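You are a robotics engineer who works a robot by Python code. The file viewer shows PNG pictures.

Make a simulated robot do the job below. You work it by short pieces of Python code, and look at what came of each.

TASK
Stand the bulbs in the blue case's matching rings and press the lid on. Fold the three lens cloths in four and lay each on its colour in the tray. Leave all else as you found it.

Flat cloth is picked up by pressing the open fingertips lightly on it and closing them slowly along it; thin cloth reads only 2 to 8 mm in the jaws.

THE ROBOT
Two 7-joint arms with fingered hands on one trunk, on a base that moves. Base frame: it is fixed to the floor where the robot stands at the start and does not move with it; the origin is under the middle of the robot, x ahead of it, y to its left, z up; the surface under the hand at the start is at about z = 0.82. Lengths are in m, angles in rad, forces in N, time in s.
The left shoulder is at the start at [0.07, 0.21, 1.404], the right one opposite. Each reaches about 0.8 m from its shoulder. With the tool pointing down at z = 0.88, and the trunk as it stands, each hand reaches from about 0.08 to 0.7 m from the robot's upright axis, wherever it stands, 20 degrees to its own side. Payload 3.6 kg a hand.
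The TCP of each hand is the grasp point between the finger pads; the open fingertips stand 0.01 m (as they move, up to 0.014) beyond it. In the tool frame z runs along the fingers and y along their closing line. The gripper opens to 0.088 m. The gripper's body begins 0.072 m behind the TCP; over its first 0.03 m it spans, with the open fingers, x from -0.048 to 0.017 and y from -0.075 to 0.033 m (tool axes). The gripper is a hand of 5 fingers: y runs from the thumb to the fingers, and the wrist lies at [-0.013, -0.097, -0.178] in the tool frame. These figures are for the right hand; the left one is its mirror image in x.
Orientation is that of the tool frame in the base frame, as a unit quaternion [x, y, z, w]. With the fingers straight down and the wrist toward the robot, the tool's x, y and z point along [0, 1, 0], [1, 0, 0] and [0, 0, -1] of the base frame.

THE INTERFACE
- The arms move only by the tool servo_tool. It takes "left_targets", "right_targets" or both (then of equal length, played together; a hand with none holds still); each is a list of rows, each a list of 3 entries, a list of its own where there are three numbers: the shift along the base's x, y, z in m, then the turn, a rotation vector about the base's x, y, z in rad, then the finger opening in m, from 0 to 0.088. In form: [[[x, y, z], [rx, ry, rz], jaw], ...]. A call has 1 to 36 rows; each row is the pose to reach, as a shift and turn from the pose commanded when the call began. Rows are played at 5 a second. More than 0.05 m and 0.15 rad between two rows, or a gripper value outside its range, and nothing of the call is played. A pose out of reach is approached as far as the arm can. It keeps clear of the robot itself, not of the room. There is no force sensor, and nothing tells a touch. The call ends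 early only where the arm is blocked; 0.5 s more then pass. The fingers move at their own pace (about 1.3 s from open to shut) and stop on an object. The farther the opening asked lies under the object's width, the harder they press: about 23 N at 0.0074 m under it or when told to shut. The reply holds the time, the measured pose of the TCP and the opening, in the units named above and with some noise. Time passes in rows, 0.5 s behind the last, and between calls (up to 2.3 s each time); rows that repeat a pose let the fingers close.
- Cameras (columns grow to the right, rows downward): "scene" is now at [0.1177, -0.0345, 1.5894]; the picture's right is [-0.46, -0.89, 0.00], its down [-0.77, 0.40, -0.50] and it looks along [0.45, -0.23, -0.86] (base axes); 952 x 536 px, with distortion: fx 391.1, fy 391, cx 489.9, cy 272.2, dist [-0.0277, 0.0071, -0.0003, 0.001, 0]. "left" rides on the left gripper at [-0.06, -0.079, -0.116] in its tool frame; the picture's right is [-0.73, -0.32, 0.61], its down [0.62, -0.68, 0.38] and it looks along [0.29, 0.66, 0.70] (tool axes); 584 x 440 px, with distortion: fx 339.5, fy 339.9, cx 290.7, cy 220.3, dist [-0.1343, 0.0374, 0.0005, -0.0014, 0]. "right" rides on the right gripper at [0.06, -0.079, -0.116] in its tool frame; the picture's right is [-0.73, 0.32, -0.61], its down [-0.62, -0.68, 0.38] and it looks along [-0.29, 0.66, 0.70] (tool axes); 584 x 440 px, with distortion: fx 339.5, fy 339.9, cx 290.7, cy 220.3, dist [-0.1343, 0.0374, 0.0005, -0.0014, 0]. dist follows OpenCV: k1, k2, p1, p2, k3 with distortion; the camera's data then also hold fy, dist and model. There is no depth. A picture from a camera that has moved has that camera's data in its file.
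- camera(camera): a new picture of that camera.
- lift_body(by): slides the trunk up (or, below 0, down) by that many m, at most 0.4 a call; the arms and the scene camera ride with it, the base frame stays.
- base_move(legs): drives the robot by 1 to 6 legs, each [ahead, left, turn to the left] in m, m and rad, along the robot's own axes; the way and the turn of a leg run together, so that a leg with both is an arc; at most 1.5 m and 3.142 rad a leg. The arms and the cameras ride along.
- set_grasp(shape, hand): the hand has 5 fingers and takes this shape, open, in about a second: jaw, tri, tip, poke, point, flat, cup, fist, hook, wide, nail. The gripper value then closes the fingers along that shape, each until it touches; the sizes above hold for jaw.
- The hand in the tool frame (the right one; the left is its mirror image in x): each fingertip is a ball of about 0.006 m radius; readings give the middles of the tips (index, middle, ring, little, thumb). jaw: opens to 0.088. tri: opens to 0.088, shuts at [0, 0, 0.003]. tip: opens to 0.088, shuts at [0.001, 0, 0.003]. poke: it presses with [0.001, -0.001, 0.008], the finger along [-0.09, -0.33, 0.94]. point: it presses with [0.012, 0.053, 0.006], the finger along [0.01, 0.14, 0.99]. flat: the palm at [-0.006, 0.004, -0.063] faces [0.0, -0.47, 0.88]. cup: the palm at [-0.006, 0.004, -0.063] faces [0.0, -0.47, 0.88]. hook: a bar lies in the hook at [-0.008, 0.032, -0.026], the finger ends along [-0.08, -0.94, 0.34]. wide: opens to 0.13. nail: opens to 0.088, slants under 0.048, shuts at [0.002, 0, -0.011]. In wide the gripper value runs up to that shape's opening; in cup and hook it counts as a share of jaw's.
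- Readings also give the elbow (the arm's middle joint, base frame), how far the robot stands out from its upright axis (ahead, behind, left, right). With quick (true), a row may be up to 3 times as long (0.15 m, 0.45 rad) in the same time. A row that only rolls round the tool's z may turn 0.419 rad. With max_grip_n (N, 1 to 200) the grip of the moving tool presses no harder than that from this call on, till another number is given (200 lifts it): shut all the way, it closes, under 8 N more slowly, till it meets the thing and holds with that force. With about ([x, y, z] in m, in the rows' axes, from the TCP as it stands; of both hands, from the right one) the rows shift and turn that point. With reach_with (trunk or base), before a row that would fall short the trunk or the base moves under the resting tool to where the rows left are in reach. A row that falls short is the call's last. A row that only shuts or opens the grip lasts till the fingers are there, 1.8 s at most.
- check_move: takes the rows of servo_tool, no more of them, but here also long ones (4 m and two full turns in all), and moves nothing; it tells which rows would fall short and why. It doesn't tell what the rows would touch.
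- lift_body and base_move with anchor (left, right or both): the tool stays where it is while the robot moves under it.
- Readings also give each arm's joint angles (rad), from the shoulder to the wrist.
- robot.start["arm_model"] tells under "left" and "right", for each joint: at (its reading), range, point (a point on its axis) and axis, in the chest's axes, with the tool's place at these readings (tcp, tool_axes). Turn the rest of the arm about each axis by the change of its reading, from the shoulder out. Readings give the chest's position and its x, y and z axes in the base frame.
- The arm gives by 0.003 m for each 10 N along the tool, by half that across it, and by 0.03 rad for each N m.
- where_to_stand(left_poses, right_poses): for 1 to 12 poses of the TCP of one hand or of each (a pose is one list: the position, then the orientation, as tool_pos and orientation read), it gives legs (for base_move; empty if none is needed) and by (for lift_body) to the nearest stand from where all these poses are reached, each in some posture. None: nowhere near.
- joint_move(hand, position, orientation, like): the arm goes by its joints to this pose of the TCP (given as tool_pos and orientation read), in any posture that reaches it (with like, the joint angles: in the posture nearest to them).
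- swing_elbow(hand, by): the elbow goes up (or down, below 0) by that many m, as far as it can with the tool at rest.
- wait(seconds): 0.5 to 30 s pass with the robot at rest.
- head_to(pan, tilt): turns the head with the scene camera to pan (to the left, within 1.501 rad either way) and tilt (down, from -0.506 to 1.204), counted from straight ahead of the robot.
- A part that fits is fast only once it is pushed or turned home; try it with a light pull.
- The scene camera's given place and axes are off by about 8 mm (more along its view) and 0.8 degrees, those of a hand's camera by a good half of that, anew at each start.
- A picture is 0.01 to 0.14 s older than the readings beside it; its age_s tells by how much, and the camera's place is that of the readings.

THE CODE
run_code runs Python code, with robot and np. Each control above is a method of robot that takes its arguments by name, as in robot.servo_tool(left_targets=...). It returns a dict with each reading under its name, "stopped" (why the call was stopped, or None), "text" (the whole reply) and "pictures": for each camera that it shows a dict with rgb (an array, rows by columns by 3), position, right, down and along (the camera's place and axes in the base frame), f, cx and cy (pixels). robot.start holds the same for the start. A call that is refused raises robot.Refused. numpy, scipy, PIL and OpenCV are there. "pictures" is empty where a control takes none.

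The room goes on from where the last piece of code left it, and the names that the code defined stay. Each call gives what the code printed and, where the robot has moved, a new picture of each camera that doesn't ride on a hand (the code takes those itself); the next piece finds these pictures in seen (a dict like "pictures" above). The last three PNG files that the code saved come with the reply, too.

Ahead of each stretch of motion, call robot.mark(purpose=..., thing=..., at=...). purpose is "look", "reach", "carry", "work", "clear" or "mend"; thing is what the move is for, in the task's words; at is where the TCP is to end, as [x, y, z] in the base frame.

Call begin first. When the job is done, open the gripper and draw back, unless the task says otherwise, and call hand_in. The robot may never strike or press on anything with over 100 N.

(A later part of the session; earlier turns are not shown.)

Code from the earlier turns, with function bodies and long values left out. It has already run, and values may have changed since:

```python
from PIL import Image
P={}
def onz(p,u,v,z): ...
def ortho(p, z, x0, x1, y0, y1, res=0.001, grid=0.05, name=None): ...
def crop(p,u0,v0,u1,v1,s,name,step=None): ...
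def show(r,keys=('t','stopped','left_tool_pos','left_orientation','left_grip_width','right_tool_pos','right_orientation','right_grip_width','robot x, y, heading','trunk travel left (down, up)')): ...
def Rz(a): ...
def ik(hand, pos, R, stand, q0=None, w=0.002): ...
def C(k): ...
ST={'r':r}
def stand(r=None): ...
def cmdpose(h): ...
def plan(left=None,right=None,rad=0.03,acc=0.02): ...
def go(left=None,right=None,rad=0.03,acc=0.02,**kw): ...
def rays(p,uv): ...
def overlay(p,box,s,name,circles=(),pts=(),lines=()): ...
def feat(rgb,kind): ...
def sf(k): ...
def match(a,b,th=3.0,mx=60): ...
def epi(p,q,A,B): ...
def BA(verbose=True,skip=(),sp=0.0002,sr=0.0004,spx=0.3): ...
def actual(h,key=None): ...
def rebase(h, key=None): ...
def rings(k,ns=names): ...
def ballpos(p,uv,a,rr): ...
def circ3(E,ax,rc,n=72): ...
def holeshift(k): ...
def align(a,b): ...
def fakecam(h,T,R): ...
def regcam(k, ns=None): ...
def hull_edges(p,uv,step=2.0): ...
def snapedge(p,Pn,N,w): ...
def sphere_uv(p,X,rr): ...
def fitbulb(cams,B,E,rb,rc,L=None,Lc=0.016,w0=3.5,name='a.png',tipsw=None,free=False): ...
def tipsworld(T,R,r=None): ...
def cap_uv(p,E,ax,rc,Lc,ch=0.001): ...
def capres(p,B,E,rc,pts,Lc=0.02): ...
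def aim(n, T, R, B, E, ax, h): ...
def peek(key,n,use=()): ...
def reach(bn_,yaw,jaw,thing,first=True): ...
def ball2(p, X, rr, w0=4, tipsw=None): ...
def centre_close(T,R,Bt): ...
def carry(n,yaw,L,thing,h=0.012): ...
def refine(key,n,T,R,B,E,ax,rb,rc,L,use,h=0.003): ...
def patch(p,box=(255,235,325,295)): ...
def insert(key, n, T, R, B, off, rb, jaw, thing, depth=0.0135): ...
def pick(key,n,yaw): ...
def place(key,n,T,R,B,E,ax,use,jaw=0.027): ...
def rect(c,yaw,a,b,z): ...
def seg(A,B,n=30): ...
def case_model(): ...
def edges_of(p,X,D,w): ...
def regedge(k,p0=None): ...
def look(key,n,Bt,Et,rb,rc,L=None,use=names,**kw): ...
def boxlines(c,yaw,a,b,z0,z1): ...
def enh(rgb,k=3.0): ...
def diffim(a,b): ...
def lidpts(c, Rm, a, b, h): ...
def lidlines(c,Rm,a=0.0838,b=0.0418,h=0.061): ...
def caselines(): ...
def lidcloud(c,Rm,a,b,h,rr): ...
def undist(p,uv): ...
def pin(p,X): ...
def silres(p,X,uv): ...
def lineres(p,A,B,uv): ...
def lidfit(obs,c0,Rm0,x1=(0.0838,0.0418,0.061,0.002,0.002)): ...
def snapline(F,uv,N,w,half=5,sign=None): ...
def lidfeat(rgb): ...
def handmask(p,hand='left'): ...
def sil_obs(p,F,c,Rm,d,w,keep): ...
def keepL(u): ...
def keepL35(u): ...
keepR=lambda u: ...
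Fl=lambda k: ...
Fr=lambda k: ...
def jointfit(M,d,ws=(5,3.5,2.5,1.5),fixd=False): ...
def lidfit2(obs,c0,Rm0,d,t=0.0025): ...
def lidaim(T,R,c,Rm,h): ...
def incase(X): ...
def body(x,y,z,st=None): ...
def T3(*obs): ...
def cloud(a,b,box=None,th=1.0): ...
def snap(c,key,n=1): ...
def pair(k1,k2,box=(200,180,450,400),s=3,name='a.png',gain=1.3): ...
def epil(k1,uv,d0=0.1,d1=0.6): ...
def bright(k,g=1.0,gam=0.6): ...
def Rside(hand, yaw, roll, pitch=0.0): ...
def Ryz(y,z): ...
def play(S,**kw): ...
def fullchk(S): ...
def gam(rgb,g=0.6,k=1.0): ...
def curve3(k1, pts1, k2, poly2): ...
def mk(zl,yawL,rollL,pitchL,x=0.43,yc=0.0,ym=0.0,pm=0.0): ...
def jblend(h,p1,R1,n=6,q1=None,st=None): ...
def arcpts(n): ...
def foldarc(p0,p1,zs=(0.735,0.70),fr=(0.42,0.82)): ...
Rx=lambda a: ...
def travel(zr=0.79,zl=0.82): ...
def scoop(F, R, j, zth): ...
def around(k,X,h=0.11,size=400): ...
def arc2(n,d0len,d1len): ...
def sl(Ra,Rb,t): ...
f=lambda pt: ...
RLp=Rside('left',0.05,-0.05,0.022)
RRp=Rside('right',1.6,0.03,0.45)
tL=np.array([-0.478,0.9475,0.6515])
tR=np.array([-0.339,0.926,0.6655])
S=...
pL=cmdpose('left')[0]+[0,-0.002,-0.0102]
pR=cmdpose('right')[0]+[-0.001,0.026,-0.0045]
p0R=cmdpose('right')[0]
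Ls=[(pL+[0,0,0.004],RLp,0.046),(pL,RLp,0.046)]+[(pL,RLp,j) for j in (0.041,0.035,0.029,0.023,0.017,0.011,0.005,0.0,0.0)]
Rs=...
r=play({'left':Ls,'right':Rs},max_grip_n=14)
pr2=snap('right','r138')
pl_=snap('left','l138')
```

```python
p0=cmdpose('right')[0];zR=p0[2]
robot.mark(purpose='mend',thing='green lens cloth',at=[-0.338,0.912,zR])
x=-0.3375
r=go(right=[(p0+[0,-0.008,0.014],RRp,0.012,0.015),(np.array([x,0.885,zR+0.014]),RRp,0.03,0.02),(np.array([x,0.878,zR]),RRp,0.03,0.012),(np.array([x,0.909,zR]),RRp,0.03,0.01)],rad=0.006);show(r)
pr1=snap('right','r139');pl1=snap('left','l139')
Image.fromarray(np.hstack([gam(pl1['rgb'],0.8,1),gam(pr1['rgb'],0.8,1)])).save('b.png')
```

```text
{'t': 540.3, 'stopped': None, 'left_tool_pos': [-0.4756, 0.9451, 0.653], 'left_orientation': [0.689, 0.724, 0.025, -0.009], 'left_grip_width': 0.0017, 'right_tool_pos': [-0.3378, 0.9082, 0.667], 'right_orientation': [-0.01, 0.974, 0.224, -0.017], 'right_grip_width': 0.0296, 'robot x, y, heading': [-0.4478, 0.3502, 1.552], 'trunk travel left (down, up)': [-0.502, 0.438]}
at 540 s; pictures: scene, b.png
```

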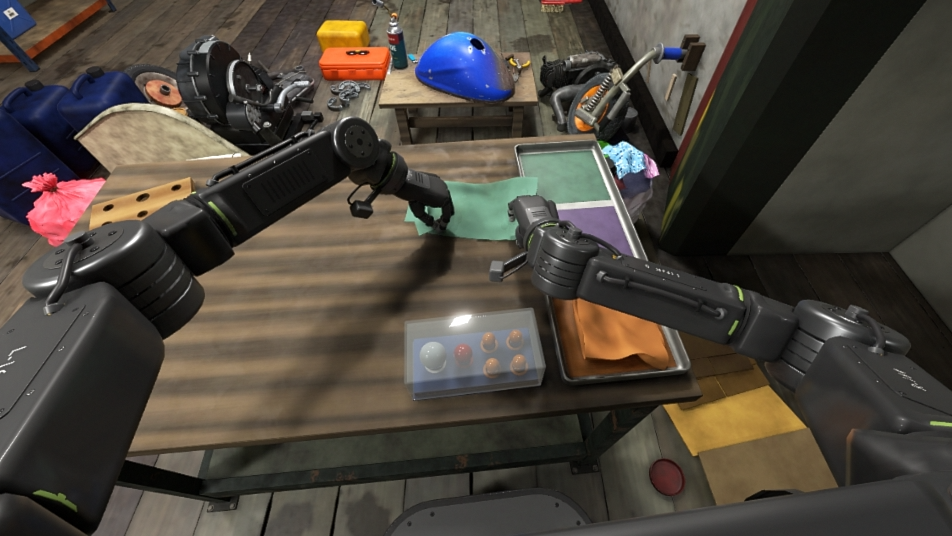

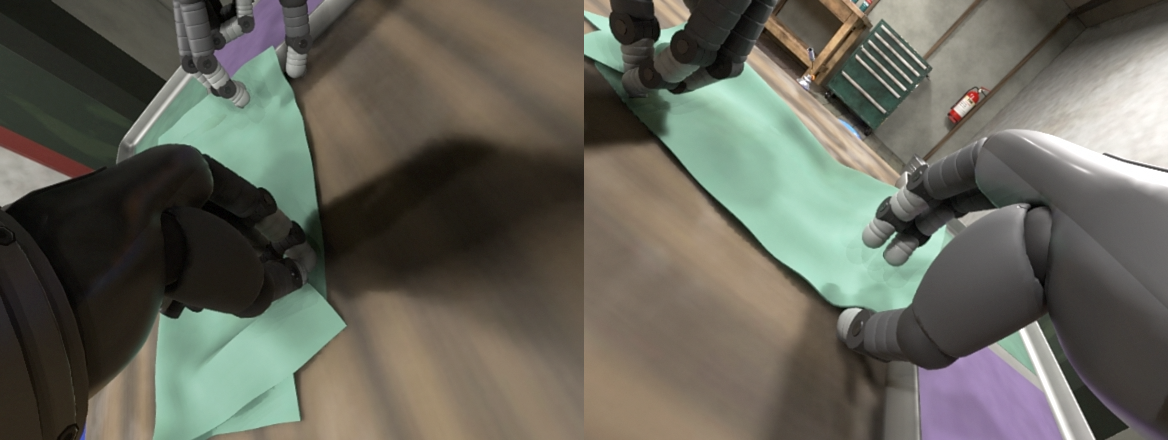

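```python
p0=cmdpose('right')[0]
r=play({'right':[(p0+[0,d,-0.0006],RRp,0.03) for d in (0.005,0.010,0.013)]})
pr1=snap('right','r140');pl1=snap('left','l140')
Image.fromarray(np.hstack([gam(pl1['rgb'][0:160,180:380],0.8,1),gam(pr1['rgb'][220:380,170:370],0.8,1)])).resize((1200,480),Image.BICUBIC).save('b.png');show(r)
```

```text
{'t': 541.2, 'stopped': None, 'left_tool_pos': [-0.4756, 0.9451, 0.653], 'left_orientation': [0.689, 0.724, 0.025, -0.009], 'left_grip_width': 0.0017, 'right_tool_pos': [-0.3366, 0.9203, 0.6647], 'right_orientation': [-0.011, 0.975, 0.222, -0.018], 'right_grip_width': 0.0296, 'robot x, y, heading': [-0.4478, 0.3502, 1.552], 'trunk travel left (down, up)': [-0.502, 0.438]}
at 541 s; pictures: scene, b.png
```

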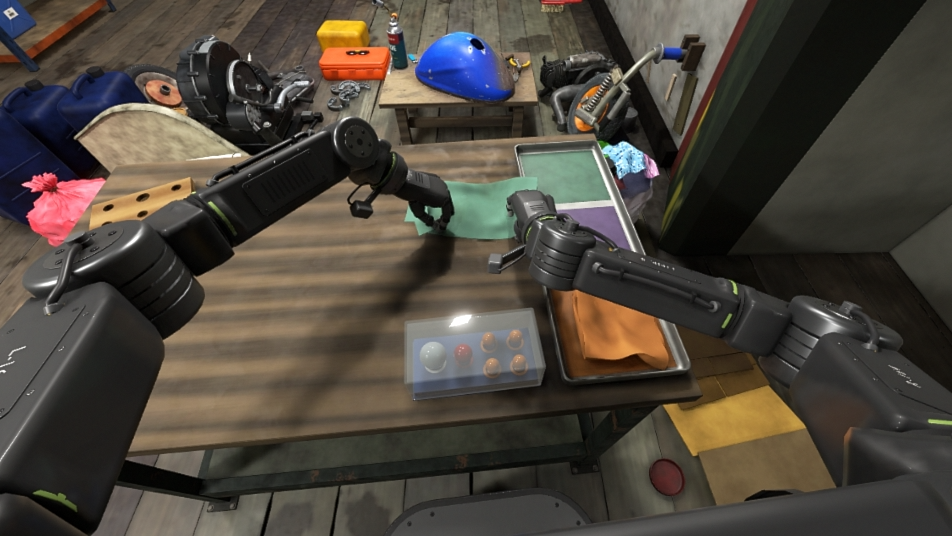

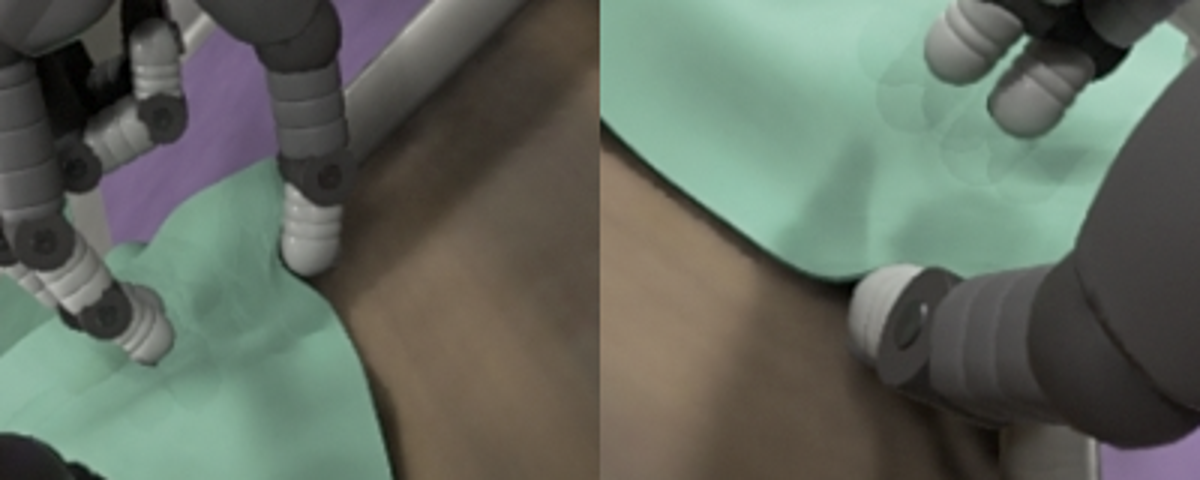

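```python
p0=cmdpose('right')[0];th=p0+RRp@np.array([0,-0.0215,0.002]);print(th)
Rs=[]
for pt_,j in ((0.33,0.025),(0.21,0.02),(0.09,0.016),(0.03,0.015)):
    R_=Rside('right',1.6,0.03,pt_);Rs.append((th+[0,-0.001,-0.001]-R_@np.array([0,-(j/2+0.0065),0.0025]),R_,j))
pE,RE,_=Rs[-1];print(pE,pE+RE@[0,0.0135,0.003])
Rs+=[(pE+[0,-0.0015*(k+1),0],RE,j) for k,j in enumerate((0.011,0.007,0.003))]+[(pE+[0,-0.005,0],RE,0.0)]*2
r=play({'right':Rs},max_grip_n=14);show(r)
pr1=snap('right','r141');pl1=snap('left','l141')
Image.fromarray(np.hstack([gam(pl1['rgb'][0:160,180:380],0.8,1),gam(pr1['rgb'][220:380,170:370],0.8,1)])).resize((1200,480),Image.BICUBIC).save('b.png')
```

```text
[-0.3373  0.9035  0.6533]
[-0.3376  0.9164  0.6552] [-0.3381  0.93    0.6526]
{'t': 543.7, 'stopped': None, 'left_tool_pos': [-0.4757, 0.945, 0.6531], 'left_orientation': [0.689, 0.724, 0.025, -0.009], 'left_grip_width': 0.0017, 'right_tool_pos': [-0.3365, 0.9109, 0.656], 'right_orientation': [-0.014, 1.0, 0.016, -0.017], 'right_grip_width': 0.0053, 'robot x, y, heading': [-0.4478, 0.3502, 1.552], 'trunk travel left (down, up)': [-0.502, 0.438]}
at 544 s; pictures: scene, b.png
```

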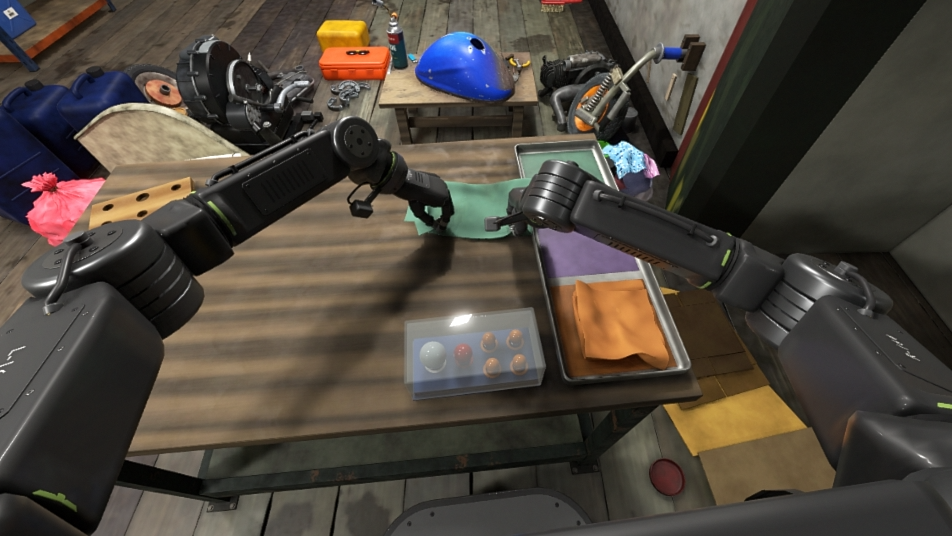

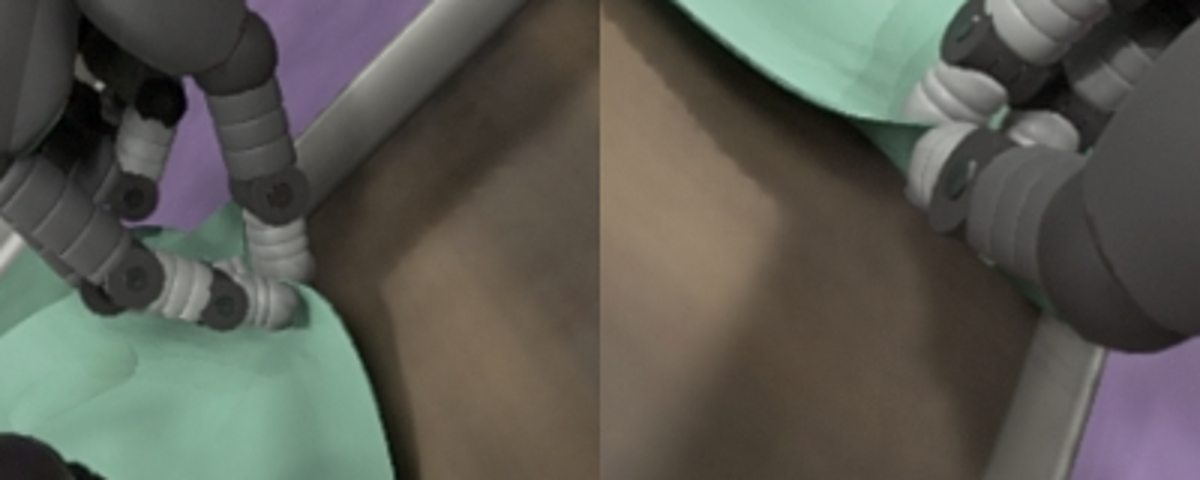

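```python
pL=cmdpose('left')[0];pR=cmdpose('right')[0]
RL2=Rside('left',0.05,-0.25,0.022);RR2=Rside('right',1.6,0.03,0.25)
robot.mark(purpose='work',thing='green lens cloth',at=(pR+[0,0.06,0.09]).tolist())
r=go(left=[(pL+[0,0.008,0.035],RLp,0.0,0.015),(pL+[0,0.052,0.088],RL2,0.0,0.02)],right=[(pR+[0,0.008,0.035],cmdpose('right')[1],0.0,0.015),(pR+[0,0.062,0.092],RR2,0.0,0.02)]);show(r)
p=snap('scene','s142');pr2=snap('right','r142');pl_=snap('left','l142')
Image.fromarray(np.hstack([gam(pl_['rgb'],0.8,1),gam(pr2['rgb'],0.8,1)])).save('b.png')
ortho(p,0.649,-0.56,-0.2,0.82,1.1,0.0004,0.05,'a.png')
```

```text
{'t': 545.7, 'stopped': None, 'left_tool_pos': [-0.4762, 0.9971, 0.74], 'left_orientation': [0.685, 0.718, 0.094, -0.083], 'left_grip_width': 0.0016, 'right_tool_pos': [-0.3381, 0.9725, 0.7487], 'right_orientation': [-0.014, 0.992, 0.124, -0.02], 'right_grip_width': 0.0027, 'robot x, y, heading': [-0.4478, 0.3502, 1.552], 'trunk travel left (down, up)': [-0.502, 0.438]}
at 546 s; pictures: scene, b.png, a.png
```

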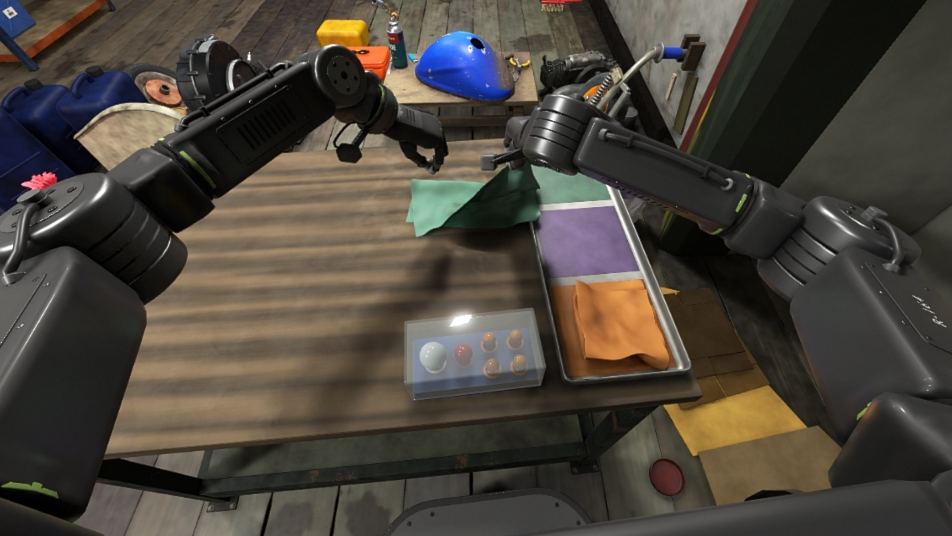

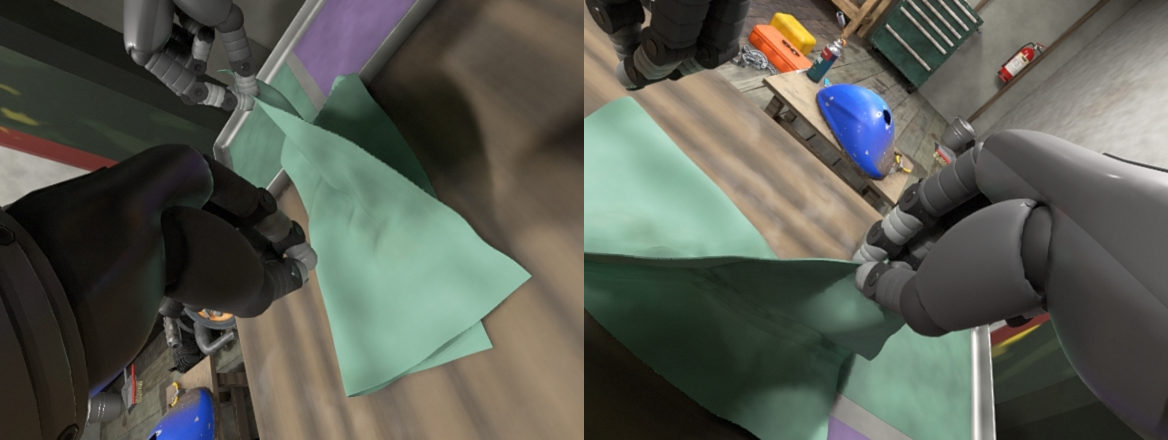

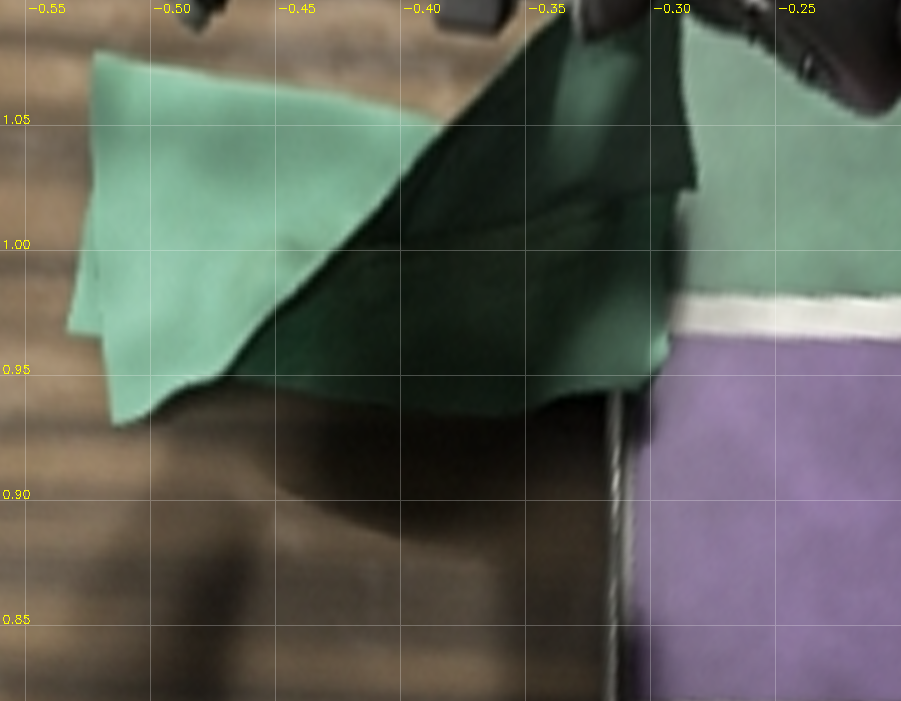

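```python
crop(gam(P['s142']['rgb'],0.6,1),400,150,550,245,7,'a.png')
crop(gam(P['l142']['rgb'],0.7,1),380,130,560,360,4,'b.png')
```

```text
at 546 s; pictures: a.png, b.png
```

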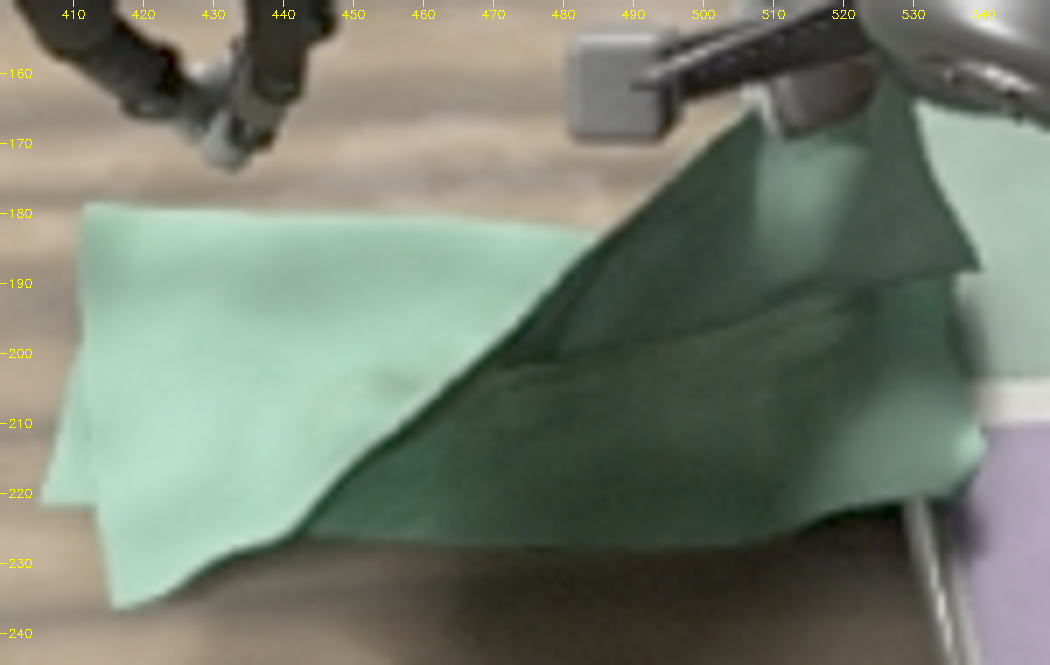

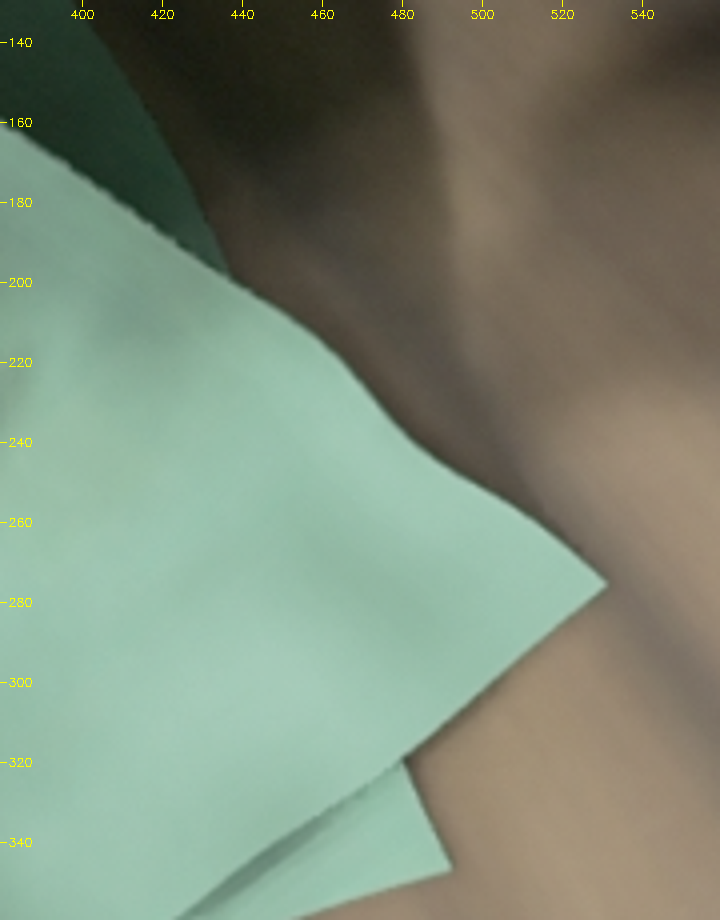

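```python
poly=[(416,236.3),(423,234.5),(431,229.5),(440,226.5),(450,216),(460,208),(470,199),(484,184),(507,166)]
E=curve3('l142',[(531,275),(510,257),(484,241),(462,217),(437,199),(410,179),(380,160),(330,135)],'s142',poly)
print('low L',T3(('l142',492,347),('s142',405.5,221.7)),'tube L',T3(('l142',347,396),('s142',411.5,179)))
print('low R',T3(('l142',356,73),('s142',536,219.5)))
```

```text
(531, 275) [-0.5093  0.9335  0.6447] [416. 236.] 0.1
(510, 257) [-0.4959  0.9356  0.6463] [424. 234.] 0.0
(484, 241) [-0.482   0.94    0.6516] [432. 229.] 0.1
(462, 217) [-0.4657  0.9397  0.6584] [441. 226.] 0.1
(437, 199) [-0.4536  0.9418  0.6709] [447. 219.] 0.1
(410, 179) [-0.4394  0.9438  0.6832] [454. 212.] 0.1
(380, 160) [-0.4233  0.9477  0.695 ] [463. 205.] 0.1
(330, 135) [-0.3978  0.9569  0.7152] [478. 191.] 0.0
low L (array([-0.5281,  0.9725,  0.6426]), np.float64(0.6)) tube L (array([-0.5134,  1.0639,  0.6614]), np.float64(1.2))
low R (array([-0.3022,  0.9276,  0.6616]), np.float64(2.2))
at 546 s; pictures: none, as the robot has not moved
```

```python
print(T3(('r142',287,359),('s142',539,188)))
crop(gam(P['r142']['rgb'],0.5,1),120,230,360,440,4,'a.png')
crop(gam(P['l142']['rgb'],0.7,1),200,50,400,210,5,'b.png')
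for uv in [(650,483),(680,462),(700,505),(655,425)]: print(uv,onz(C('s120'),*uv,0.0))
```

```text
(array([-0.285 ,  0.9893,  0.6795]), np.float64(1.6))
(650, 483) [0.0445 0.5703 0.    ]
(680, 462) [0.1548 0.6125 0.    ]
(700, 505) [0.1666 0.4964 0.    ]
(655, 425) [0.119  0.7267 0.    ]
at 546 s; pictures: a.png, b.png
```

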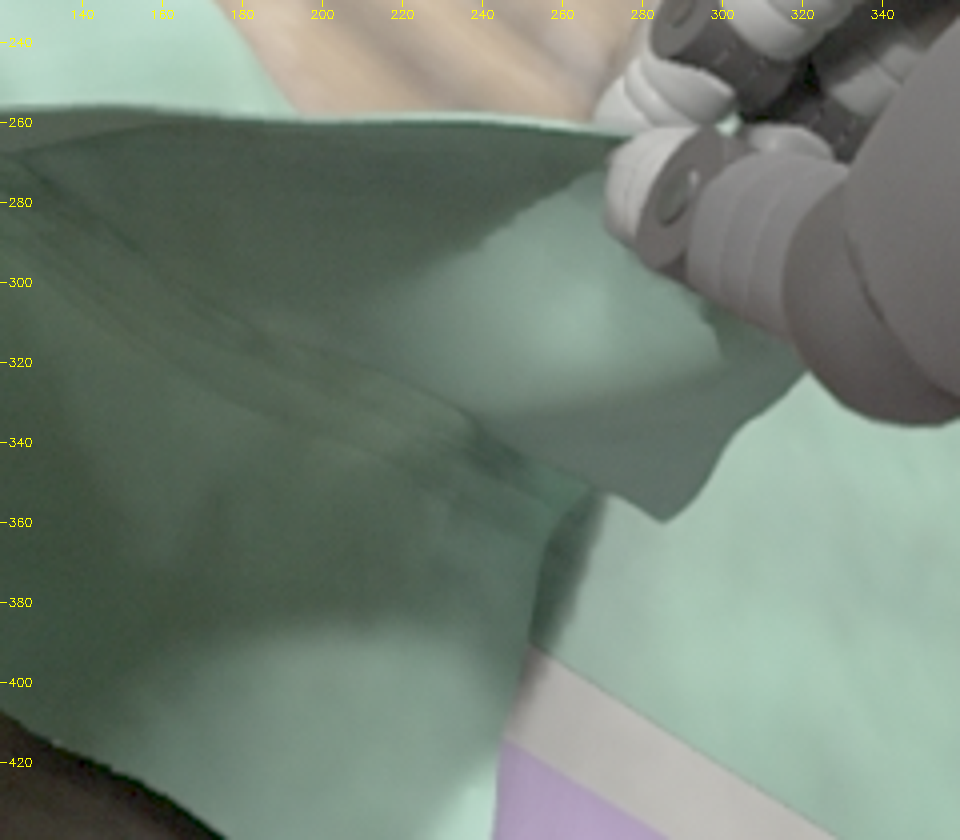

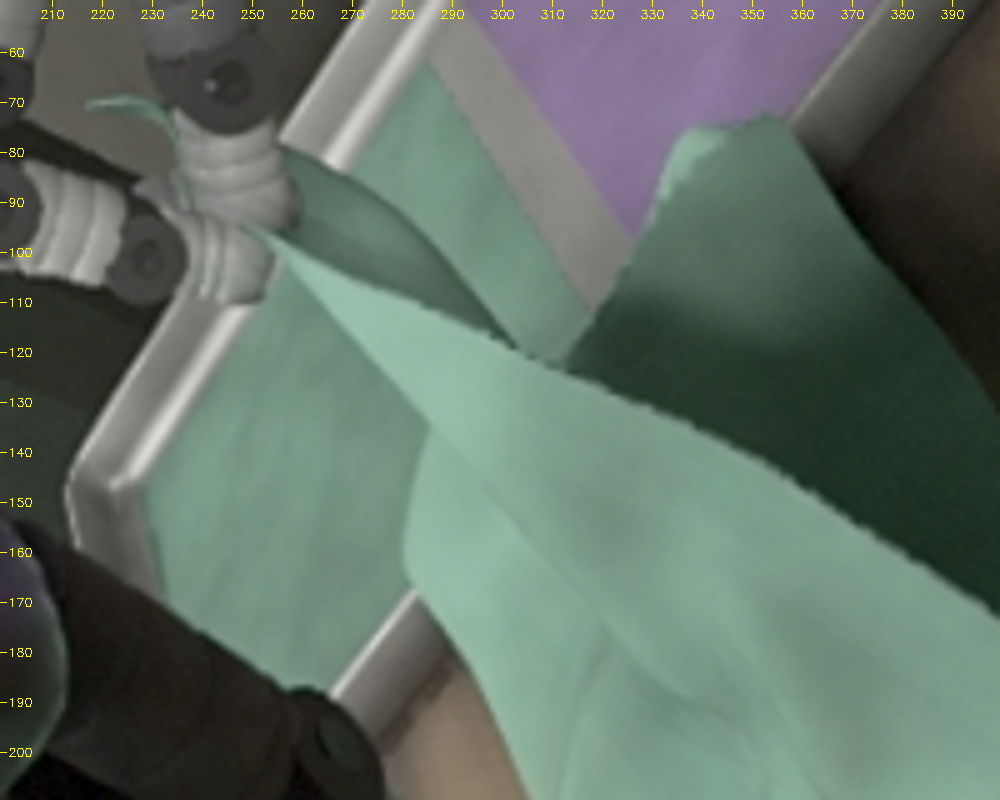

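```python
RR3=Rside('right',1.6,0.03,0.35)
robot.mark(purpose='work',thing='green lens cloth',at=[-0.345,1.035,0.788])
r=go(left=[(np.array([-0.545,0.93,0.745]),Rside('left',0.9,0.1,0.1),0.035,0.03)],right=[(np.array([-0.345,1.035,0.788]),RR3,0.0,0.02)]);show(r)
p=snap('scene','s143');pr2=snap('right','r143');pl_=snap('left','l143')
Image.fromarray(np.hstack([gam(pl_['rgb'],0.8,1),gam(pr2['rgb'],0.7,1)])).save('b.png')
crop(gam(p['rgb'],0.6,1),390,120,560,245,6,'a.png')
```

```text
{'t': 550.3, 'stopped': None, 'left_tool_pos': [-0.5429, 0.9297, 0.7465], 'left_orientation': [0.325, 0.943, 0.031, 0.062], 'left_grip_width': 0.0326, 'right_tool_pos': [-0.3444, 1.0357, 0.7896], 'right_orientation': [-0.011, 0.985, 0.173, -0.02], 'right_grip_width': 0.0027, 'robot x, y, heading': [-0.4478, 0.3502, 1.552], 'trunk travel left (down, up)': [-0.502, 0.438]}
at 551 s; pictures: scene, b.png, a.png
```

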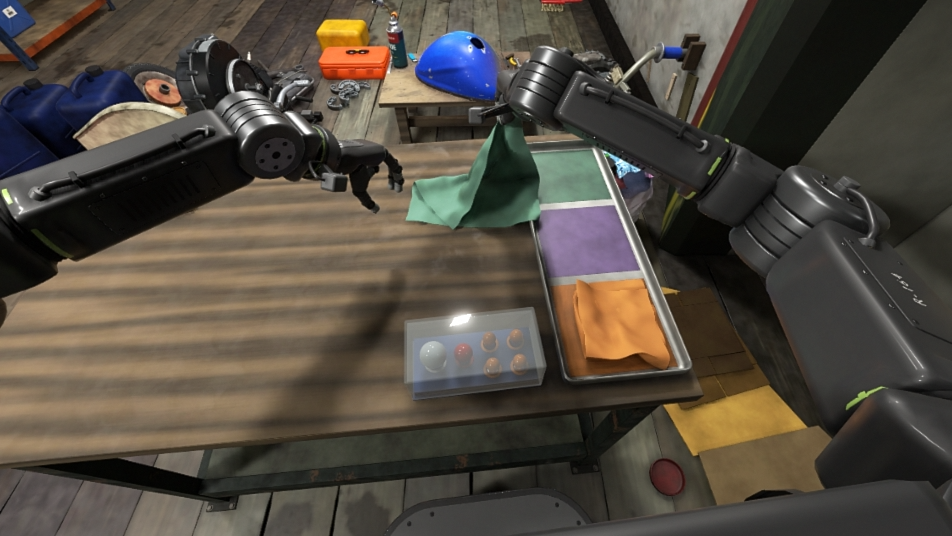

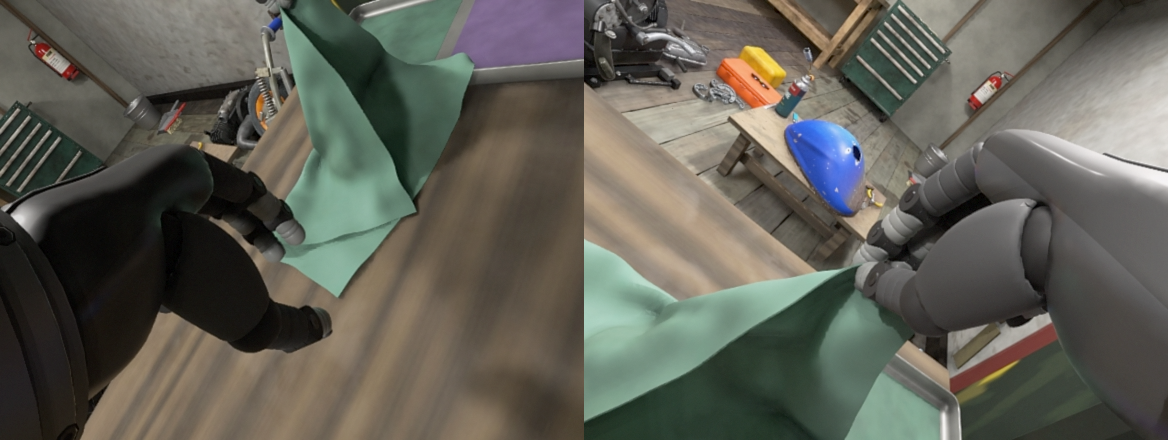

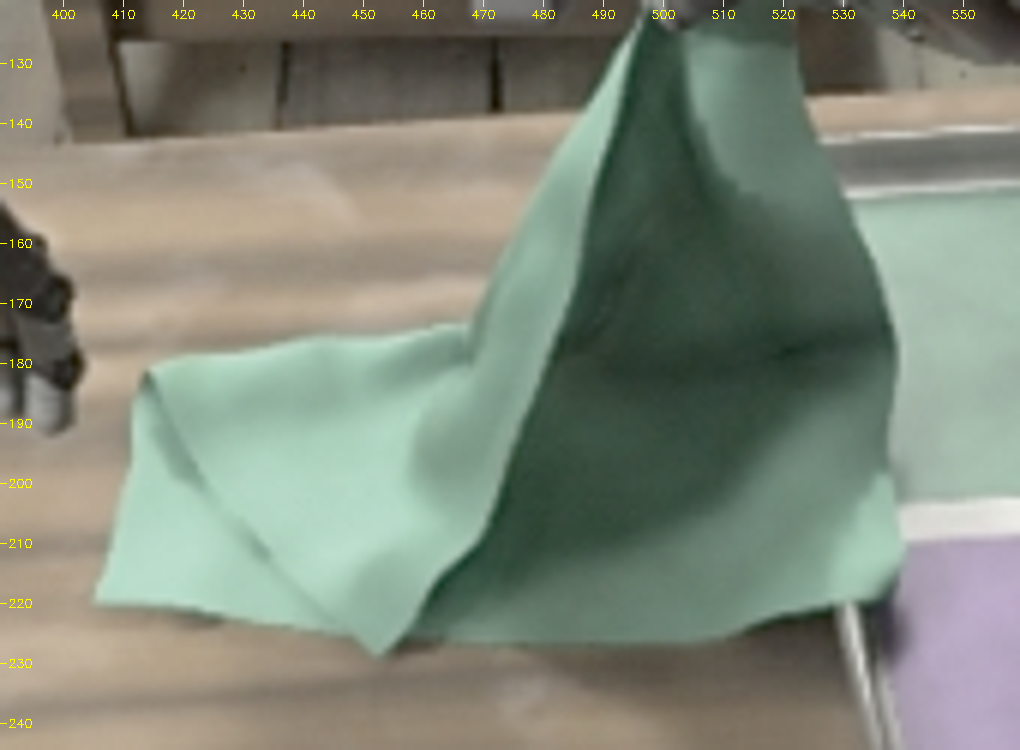

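```python
crop(gam(P['l143']['rgb'],0.7,1),320,110,450,240,7,'b.png')
poly=[(453,228.5),(457,224),(462,217),(468.5,211),(472,202),(478,187),(485,167),(490,146),(497,124)]
E=curve3('l143',[(415,211),(411,199),(402,183),(393,158),(380,138),(360,107)],'s143',poly)
print('low L',T3(('l143',338,297),('s143',405,219.7)))
poly=[(453,228.5),(440,218),(428,205),(420,193),(414,181.5)]
curve3('l143',[(400,218),(370,229),(335,239)],'s143',poly)
```

```text
(415, 211) [-0.4458  0.9413  0.6438] [453. 228.] 0.5
(411, 199) [-0.4389  0.9454  0.6494] [456. 225.] 0.0
(402, 183) [-0.4289  0.9547  0.6556] [461. 218.] 0.1
(393, 158) [-0.4132  0.9645  0.6669] [469. 208.] 0.1
(380, 138) [-0.4045  0.9739  0.6812] [474. 198.] 0.1
(360, 107) [-0.3918  0.9873  0.7043] [480. 182.] 0.1
low L (array([-0.5293,  0.9733,  0.6444]), np.float64(0.5))
(400, 218) [-0.4504  0.9551  0.6368] [450. 226.] 0.0
(370, 229) [-0.4678  0.9733  0.6428] [439. 217.] 0.0
(335, 239) [-0.4842  1.      0.645 ] [430. 207.] 0.0
at 551 s; pictures: b.png
```

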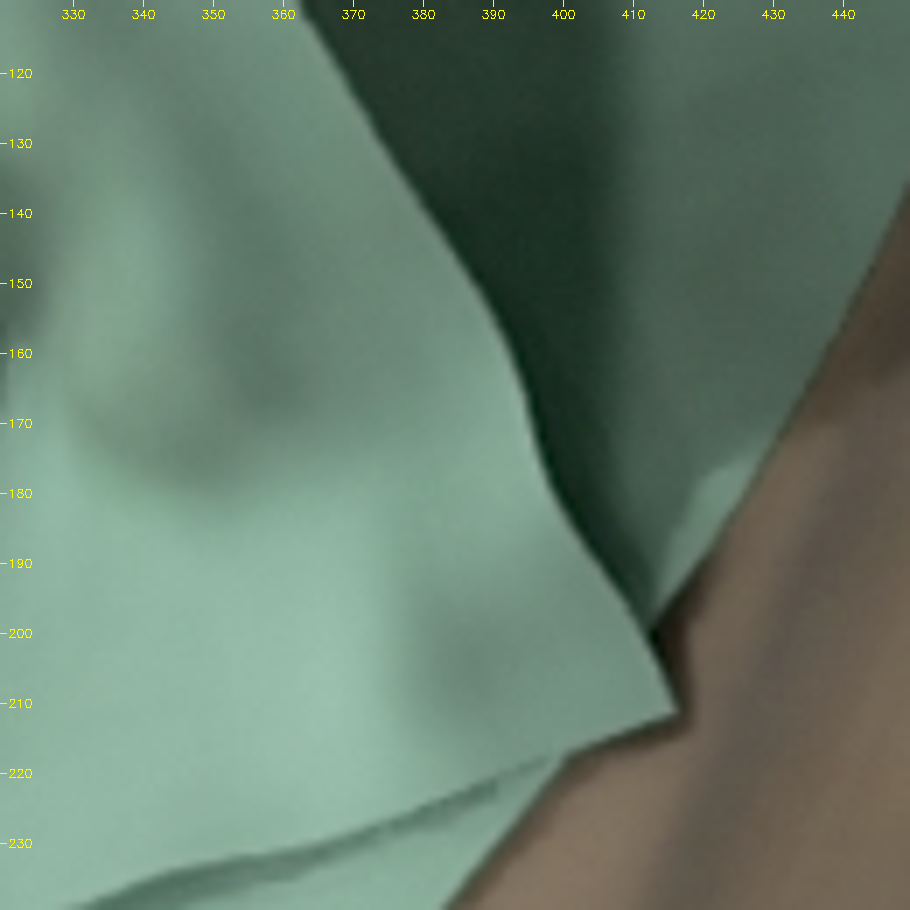

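```python
robot.mark(purpose='work',thing='green lens cloth',at=[-0.339,0.947,0.675])
r=go(right=[(np.array([-0.345,1.0,0.735]),Rside('right',1.6,0.03,0.3),0.0,0.02),(np.array([-0.342,0.968,0.695]),Rside('right',1.6,0.03,0.3),0.0,0.018),(np.array([-0.340,0.948,0.677]),Rside('right',1.6,0.03,0.35),0.0,0.012)]);show(r)
p=snap('scene','s144');pr2=snap('right','r144');pl_=snap('left','l144')
Image.fromarray(np.hstack([gam(pl_['rgb'],0.8,1),gam(pr2['rgb'],0.7,1)])).save('b.png')
ortho(p,0.652,-0.56,-0.2,0.86,1.14,0.0004,0.05,'a.png')
```

```text
{'t': 552.8, 'stopped': None, 'left_tool_pos': [-0.5432, 0.9298, 0.7461], 'left_orientation': [0.324, 0.944, 0.031, 0.06], 'left_grip_width': 0.0326, 'right_tool_pos': [-0.3398, 0.9467, 0.6785], 'right_orientation': [-0.01, 0.985, 0.172, -0.019], 'right_grip_width': 0.0027, 'robot x, y, heading': [-0.4478, 0.3502, 1.552], 'trunk travel left (down, up)': [-0.502, 0.438]}
at 553 s; pictures: scene, b.png, a.png
```

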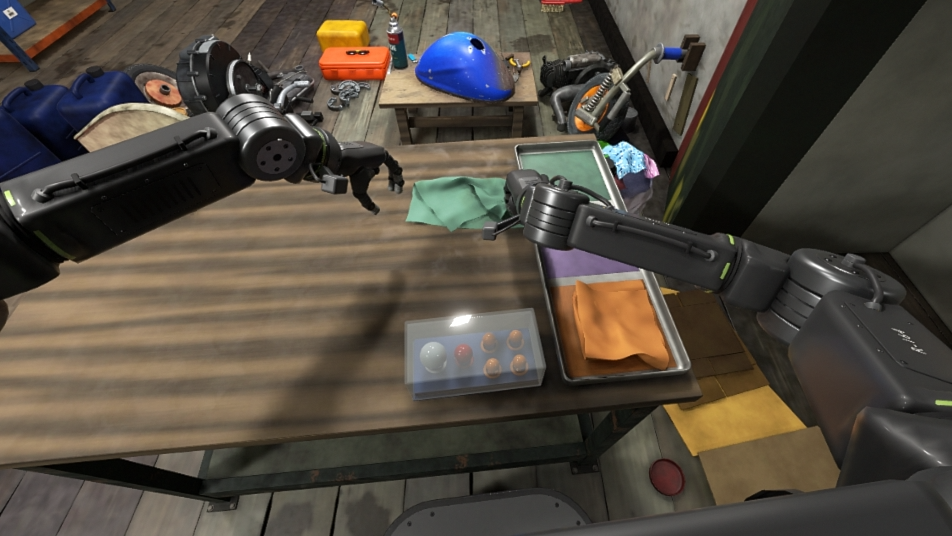

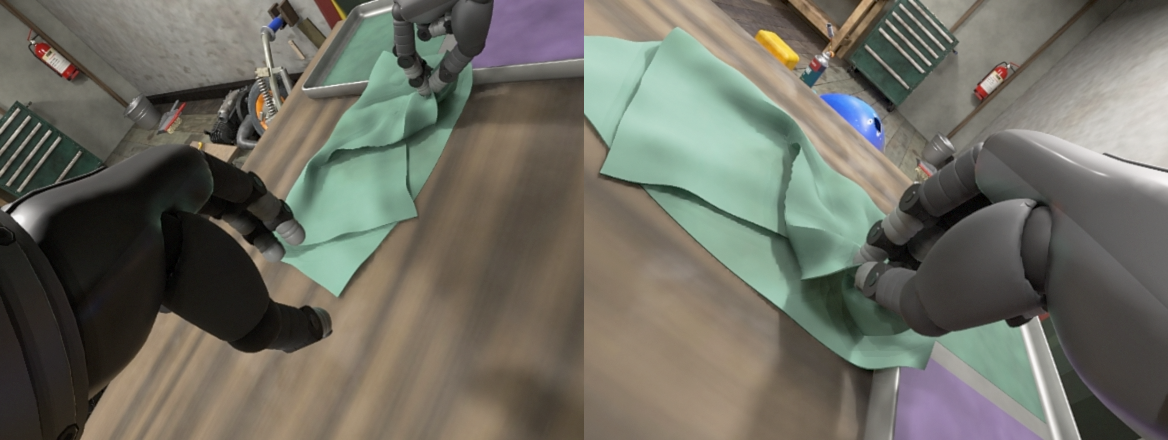

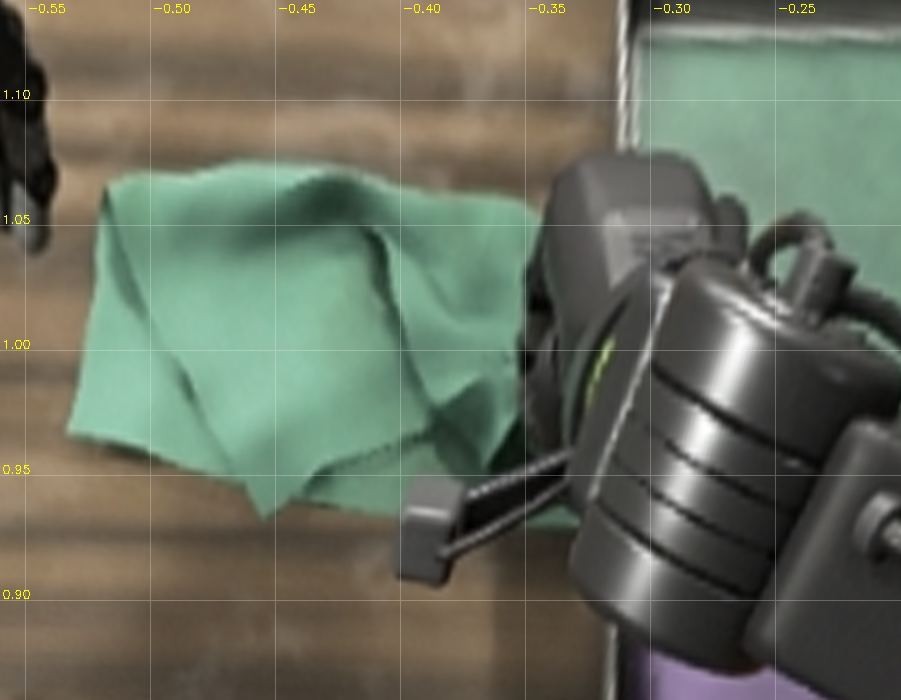

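```python
st=stand()
REnd=Rside('right',1.62,1.25,0.1);RTube=Rside('left',1.45,0.15,0.12)
print(ik('right',[-0.20,0.965,0.745],REnd,st,np.array(ST['r']['right_joint angles'])))
print(ik('right',[-0.305,0.965,0.74],REnd,st,np.array(ST['r']['right_joint angles'])))
print(ik('left',[-0.362,1.045,0.66],RTube,st,np.array(ST['r']['left_joint angles'])))
p0,R0=cmdpose('right')
robot.mark(purpose='clear',thing='green lens cloth',at=[-0.2,0.96,0.755])
r=play({'right':[(p0+[0,-0.005,-0.002],R0,0.0),(p0+[0,-0.006,-0.002],R0,0.012),(p0+[0,-0.008,0.001],R0,0.024)]})
p0,R0=cmdpose('right');pl0_,Rl0=cmdpose('left')
S=plan(right=[(p0+[0.003,-0.012,0.035],R0,0.03,0.02),(np.array([-0.25,0.94,0.75]),sl(R0,REnd,0.5),0.04,0.04),(np.array([-0.195,0.96,0.755]),REnd,0.045,0.04)],
       left=[(pl0_+[0.005,0.003,0],Rl0,0.035,0.02),(np.array([-0.47,0.99,0.745]),sl(Rl0,RTube,0.5),0.04,0.04),(np.array([-0.375,1.035,0.725]),RTube,0.045,0.04)])
qs={h:np.array(ST['r'][h+'_joint angles']) for h in S}
for i in range(len(S['left'])):
    out=[]
    for h in ('left','right'):
        qs[h],e,el=ik(h,S[h][i][0],S[h][i][1],stand(),qs[h]);out+=[np.round(S[h][i][0],3),round(e,4),np.round(qs[h],1),np.round(el,2)]
    cl=S['left'][i][0]+S['left'][i][1]@[-0.06,-0.079,-0.116];cr=S['right'][i][0]+S['right'][i][1]@[0.06,-0.079,-0.116]
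    if i%2==0: print(*out,round(np.linalg.norm(S['left'][i][0]-S['right'][i][0]),3),round(np.linalg.norm(cl-cr),3))
r=play(S);show(r);print(r['right_elbow'],r['left_elbow'])
p=snap('scene','s145');pr2=snap('right','r145');pl_=snap('left','l145')
Image.fromarray(np.hstack([gam(pl_['rgb'],0.8,1),gam(pr2['rgb'],0.8,1)])).save('b.png')
ortho(p,0.66,-0.56,-0.2,0.86,1.14,0.0004,0.05,'a.png')
```

```text
(array([ 0.5564,  0.6737, -0.3067,  1.2445,  1.9073, -0.9069,  0.1214]), np.float64(9.256813807452954e-06), array([-0.0498,  0.5672,  0.7737]))
(array([ 0.5327,  0.5572, -0.4143,  1.4294,  1.6582, -0.7205,  0.3583]), np.float64(4.141457743021512e-06), array([-0.082 ,  0.5731,  0.7512]))
(array([ 1.2363, -0.0825, -1.417 ,  0.6933,  0.7091, -0.7914,  0.9766]), np.float64(2.190837703836686e-05), array([-0.5985,  0.7122,  0.8718]))
[-0.543  0.931  0.745] 0.0 [ 1.3  0.8 -1.4  1.7  1.3 -0.8  0.3] [-0.85  0.66  0.92] [-0.339  0.936  0.691] 0.0 [ 1.2  0.7 -1.5  1.9  0.2 -1.1  1.5] [-0.06  0.65  0.87] 0.211 0.188
[-0.531  0.94   0.745] 0.0 [ 1.4  0.7 -1.5  1.7  1.2 -0.8  0.4] [-0.84  0.67  0.92] [-0.326  0.93   0.717] 0.0 [ 1.2  0.8 -1.5  1.9  0.3 -1.1  1.5] [-0.04  0.64  0.89] 0.208 0.183
[-0.505  0.961  0.745] 0.0 [ 1.4  0.6 -1.5  1.6  1.1 -0.8  0.6] [-0.81  0.69  0.92] [-0.294  0.934  0.731] 0.0 [ 1.   0.9 -1.2  1.9  0.5 -0.8  1.3] [-0.01  0.6   0.87] 0.214 0.2
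[-0.479  0.982  0.745] 0.0 [ 1.4  0.5 -1.5  1.5  1.  -0.8  0.7] [-0.78  0.7   0.92] [-0.262  0.939  0.744] 0.0 [ 0.9  1.  -1.   1.8  0.9 -0.6  1.1] [0.01 0.57 0.86] 0.222 0.224
[-0.448  1.001  0.74 ] 0.0 [ 1.4  0.4 -1.5  1.4  1.  -0.9  0.9] [-0.74  0.72  0.92] [-0.237  0.945  0.751] 0.0 [ 0.7  1.  -0.8  1.7  1.4 -0.6  0.7] [0.01 0.55 0.84] 0.218 0.238
[-0.413  1.017  0.733] 0.0 [ 1.4  0.2 -1.6  1.2  0.9 -0.9  1. ] [-0.7   0.73  0.92] [-0.217  0.952  0.753] 0.0 [ 0.6  0.8 -0.4  1.5  1.7 -0.7  0.3] [-0.02  0.55  0.79] 0.207 0.242
[-0.381  1.032  0.726] 0.0 [ 1.4  0.1 -1.6  1.   0.9 -0.9  1.1] [-0.65  0.73  0.92] [-0.198  0.959  0.755] 0.0 [ 0.5  0.7 -0.3  1.3  1.9 -0.9  0.2] [-0.04  0.56  0.78] 0.199 0.244
{'t': 558.1, 'stopped': None, 'left_tool_pos': [-0.3754, 1.0347, 0.7247], 'left_orientation': [0.058, 0.994, 0.052, 0.077], 'left_grip_width': 0.043, 'right_tool_pos': [-0.1941, 0.9593, 0.755], 'right_orientation': [0.011, 0.809, 0.026, -0.588], 'right_grip_width': 0.0429, 'robot x, y, heading': [-0.4478, 0.3502, 1.552], 'trunk travel left (down, up)': [-0.502, 0.438]}
[-0.0058, 0.5594, 0.8281] [-0.6414, 0.7238, 0.9164]
at 558 s; pictures: scene, b.png, a.png
```

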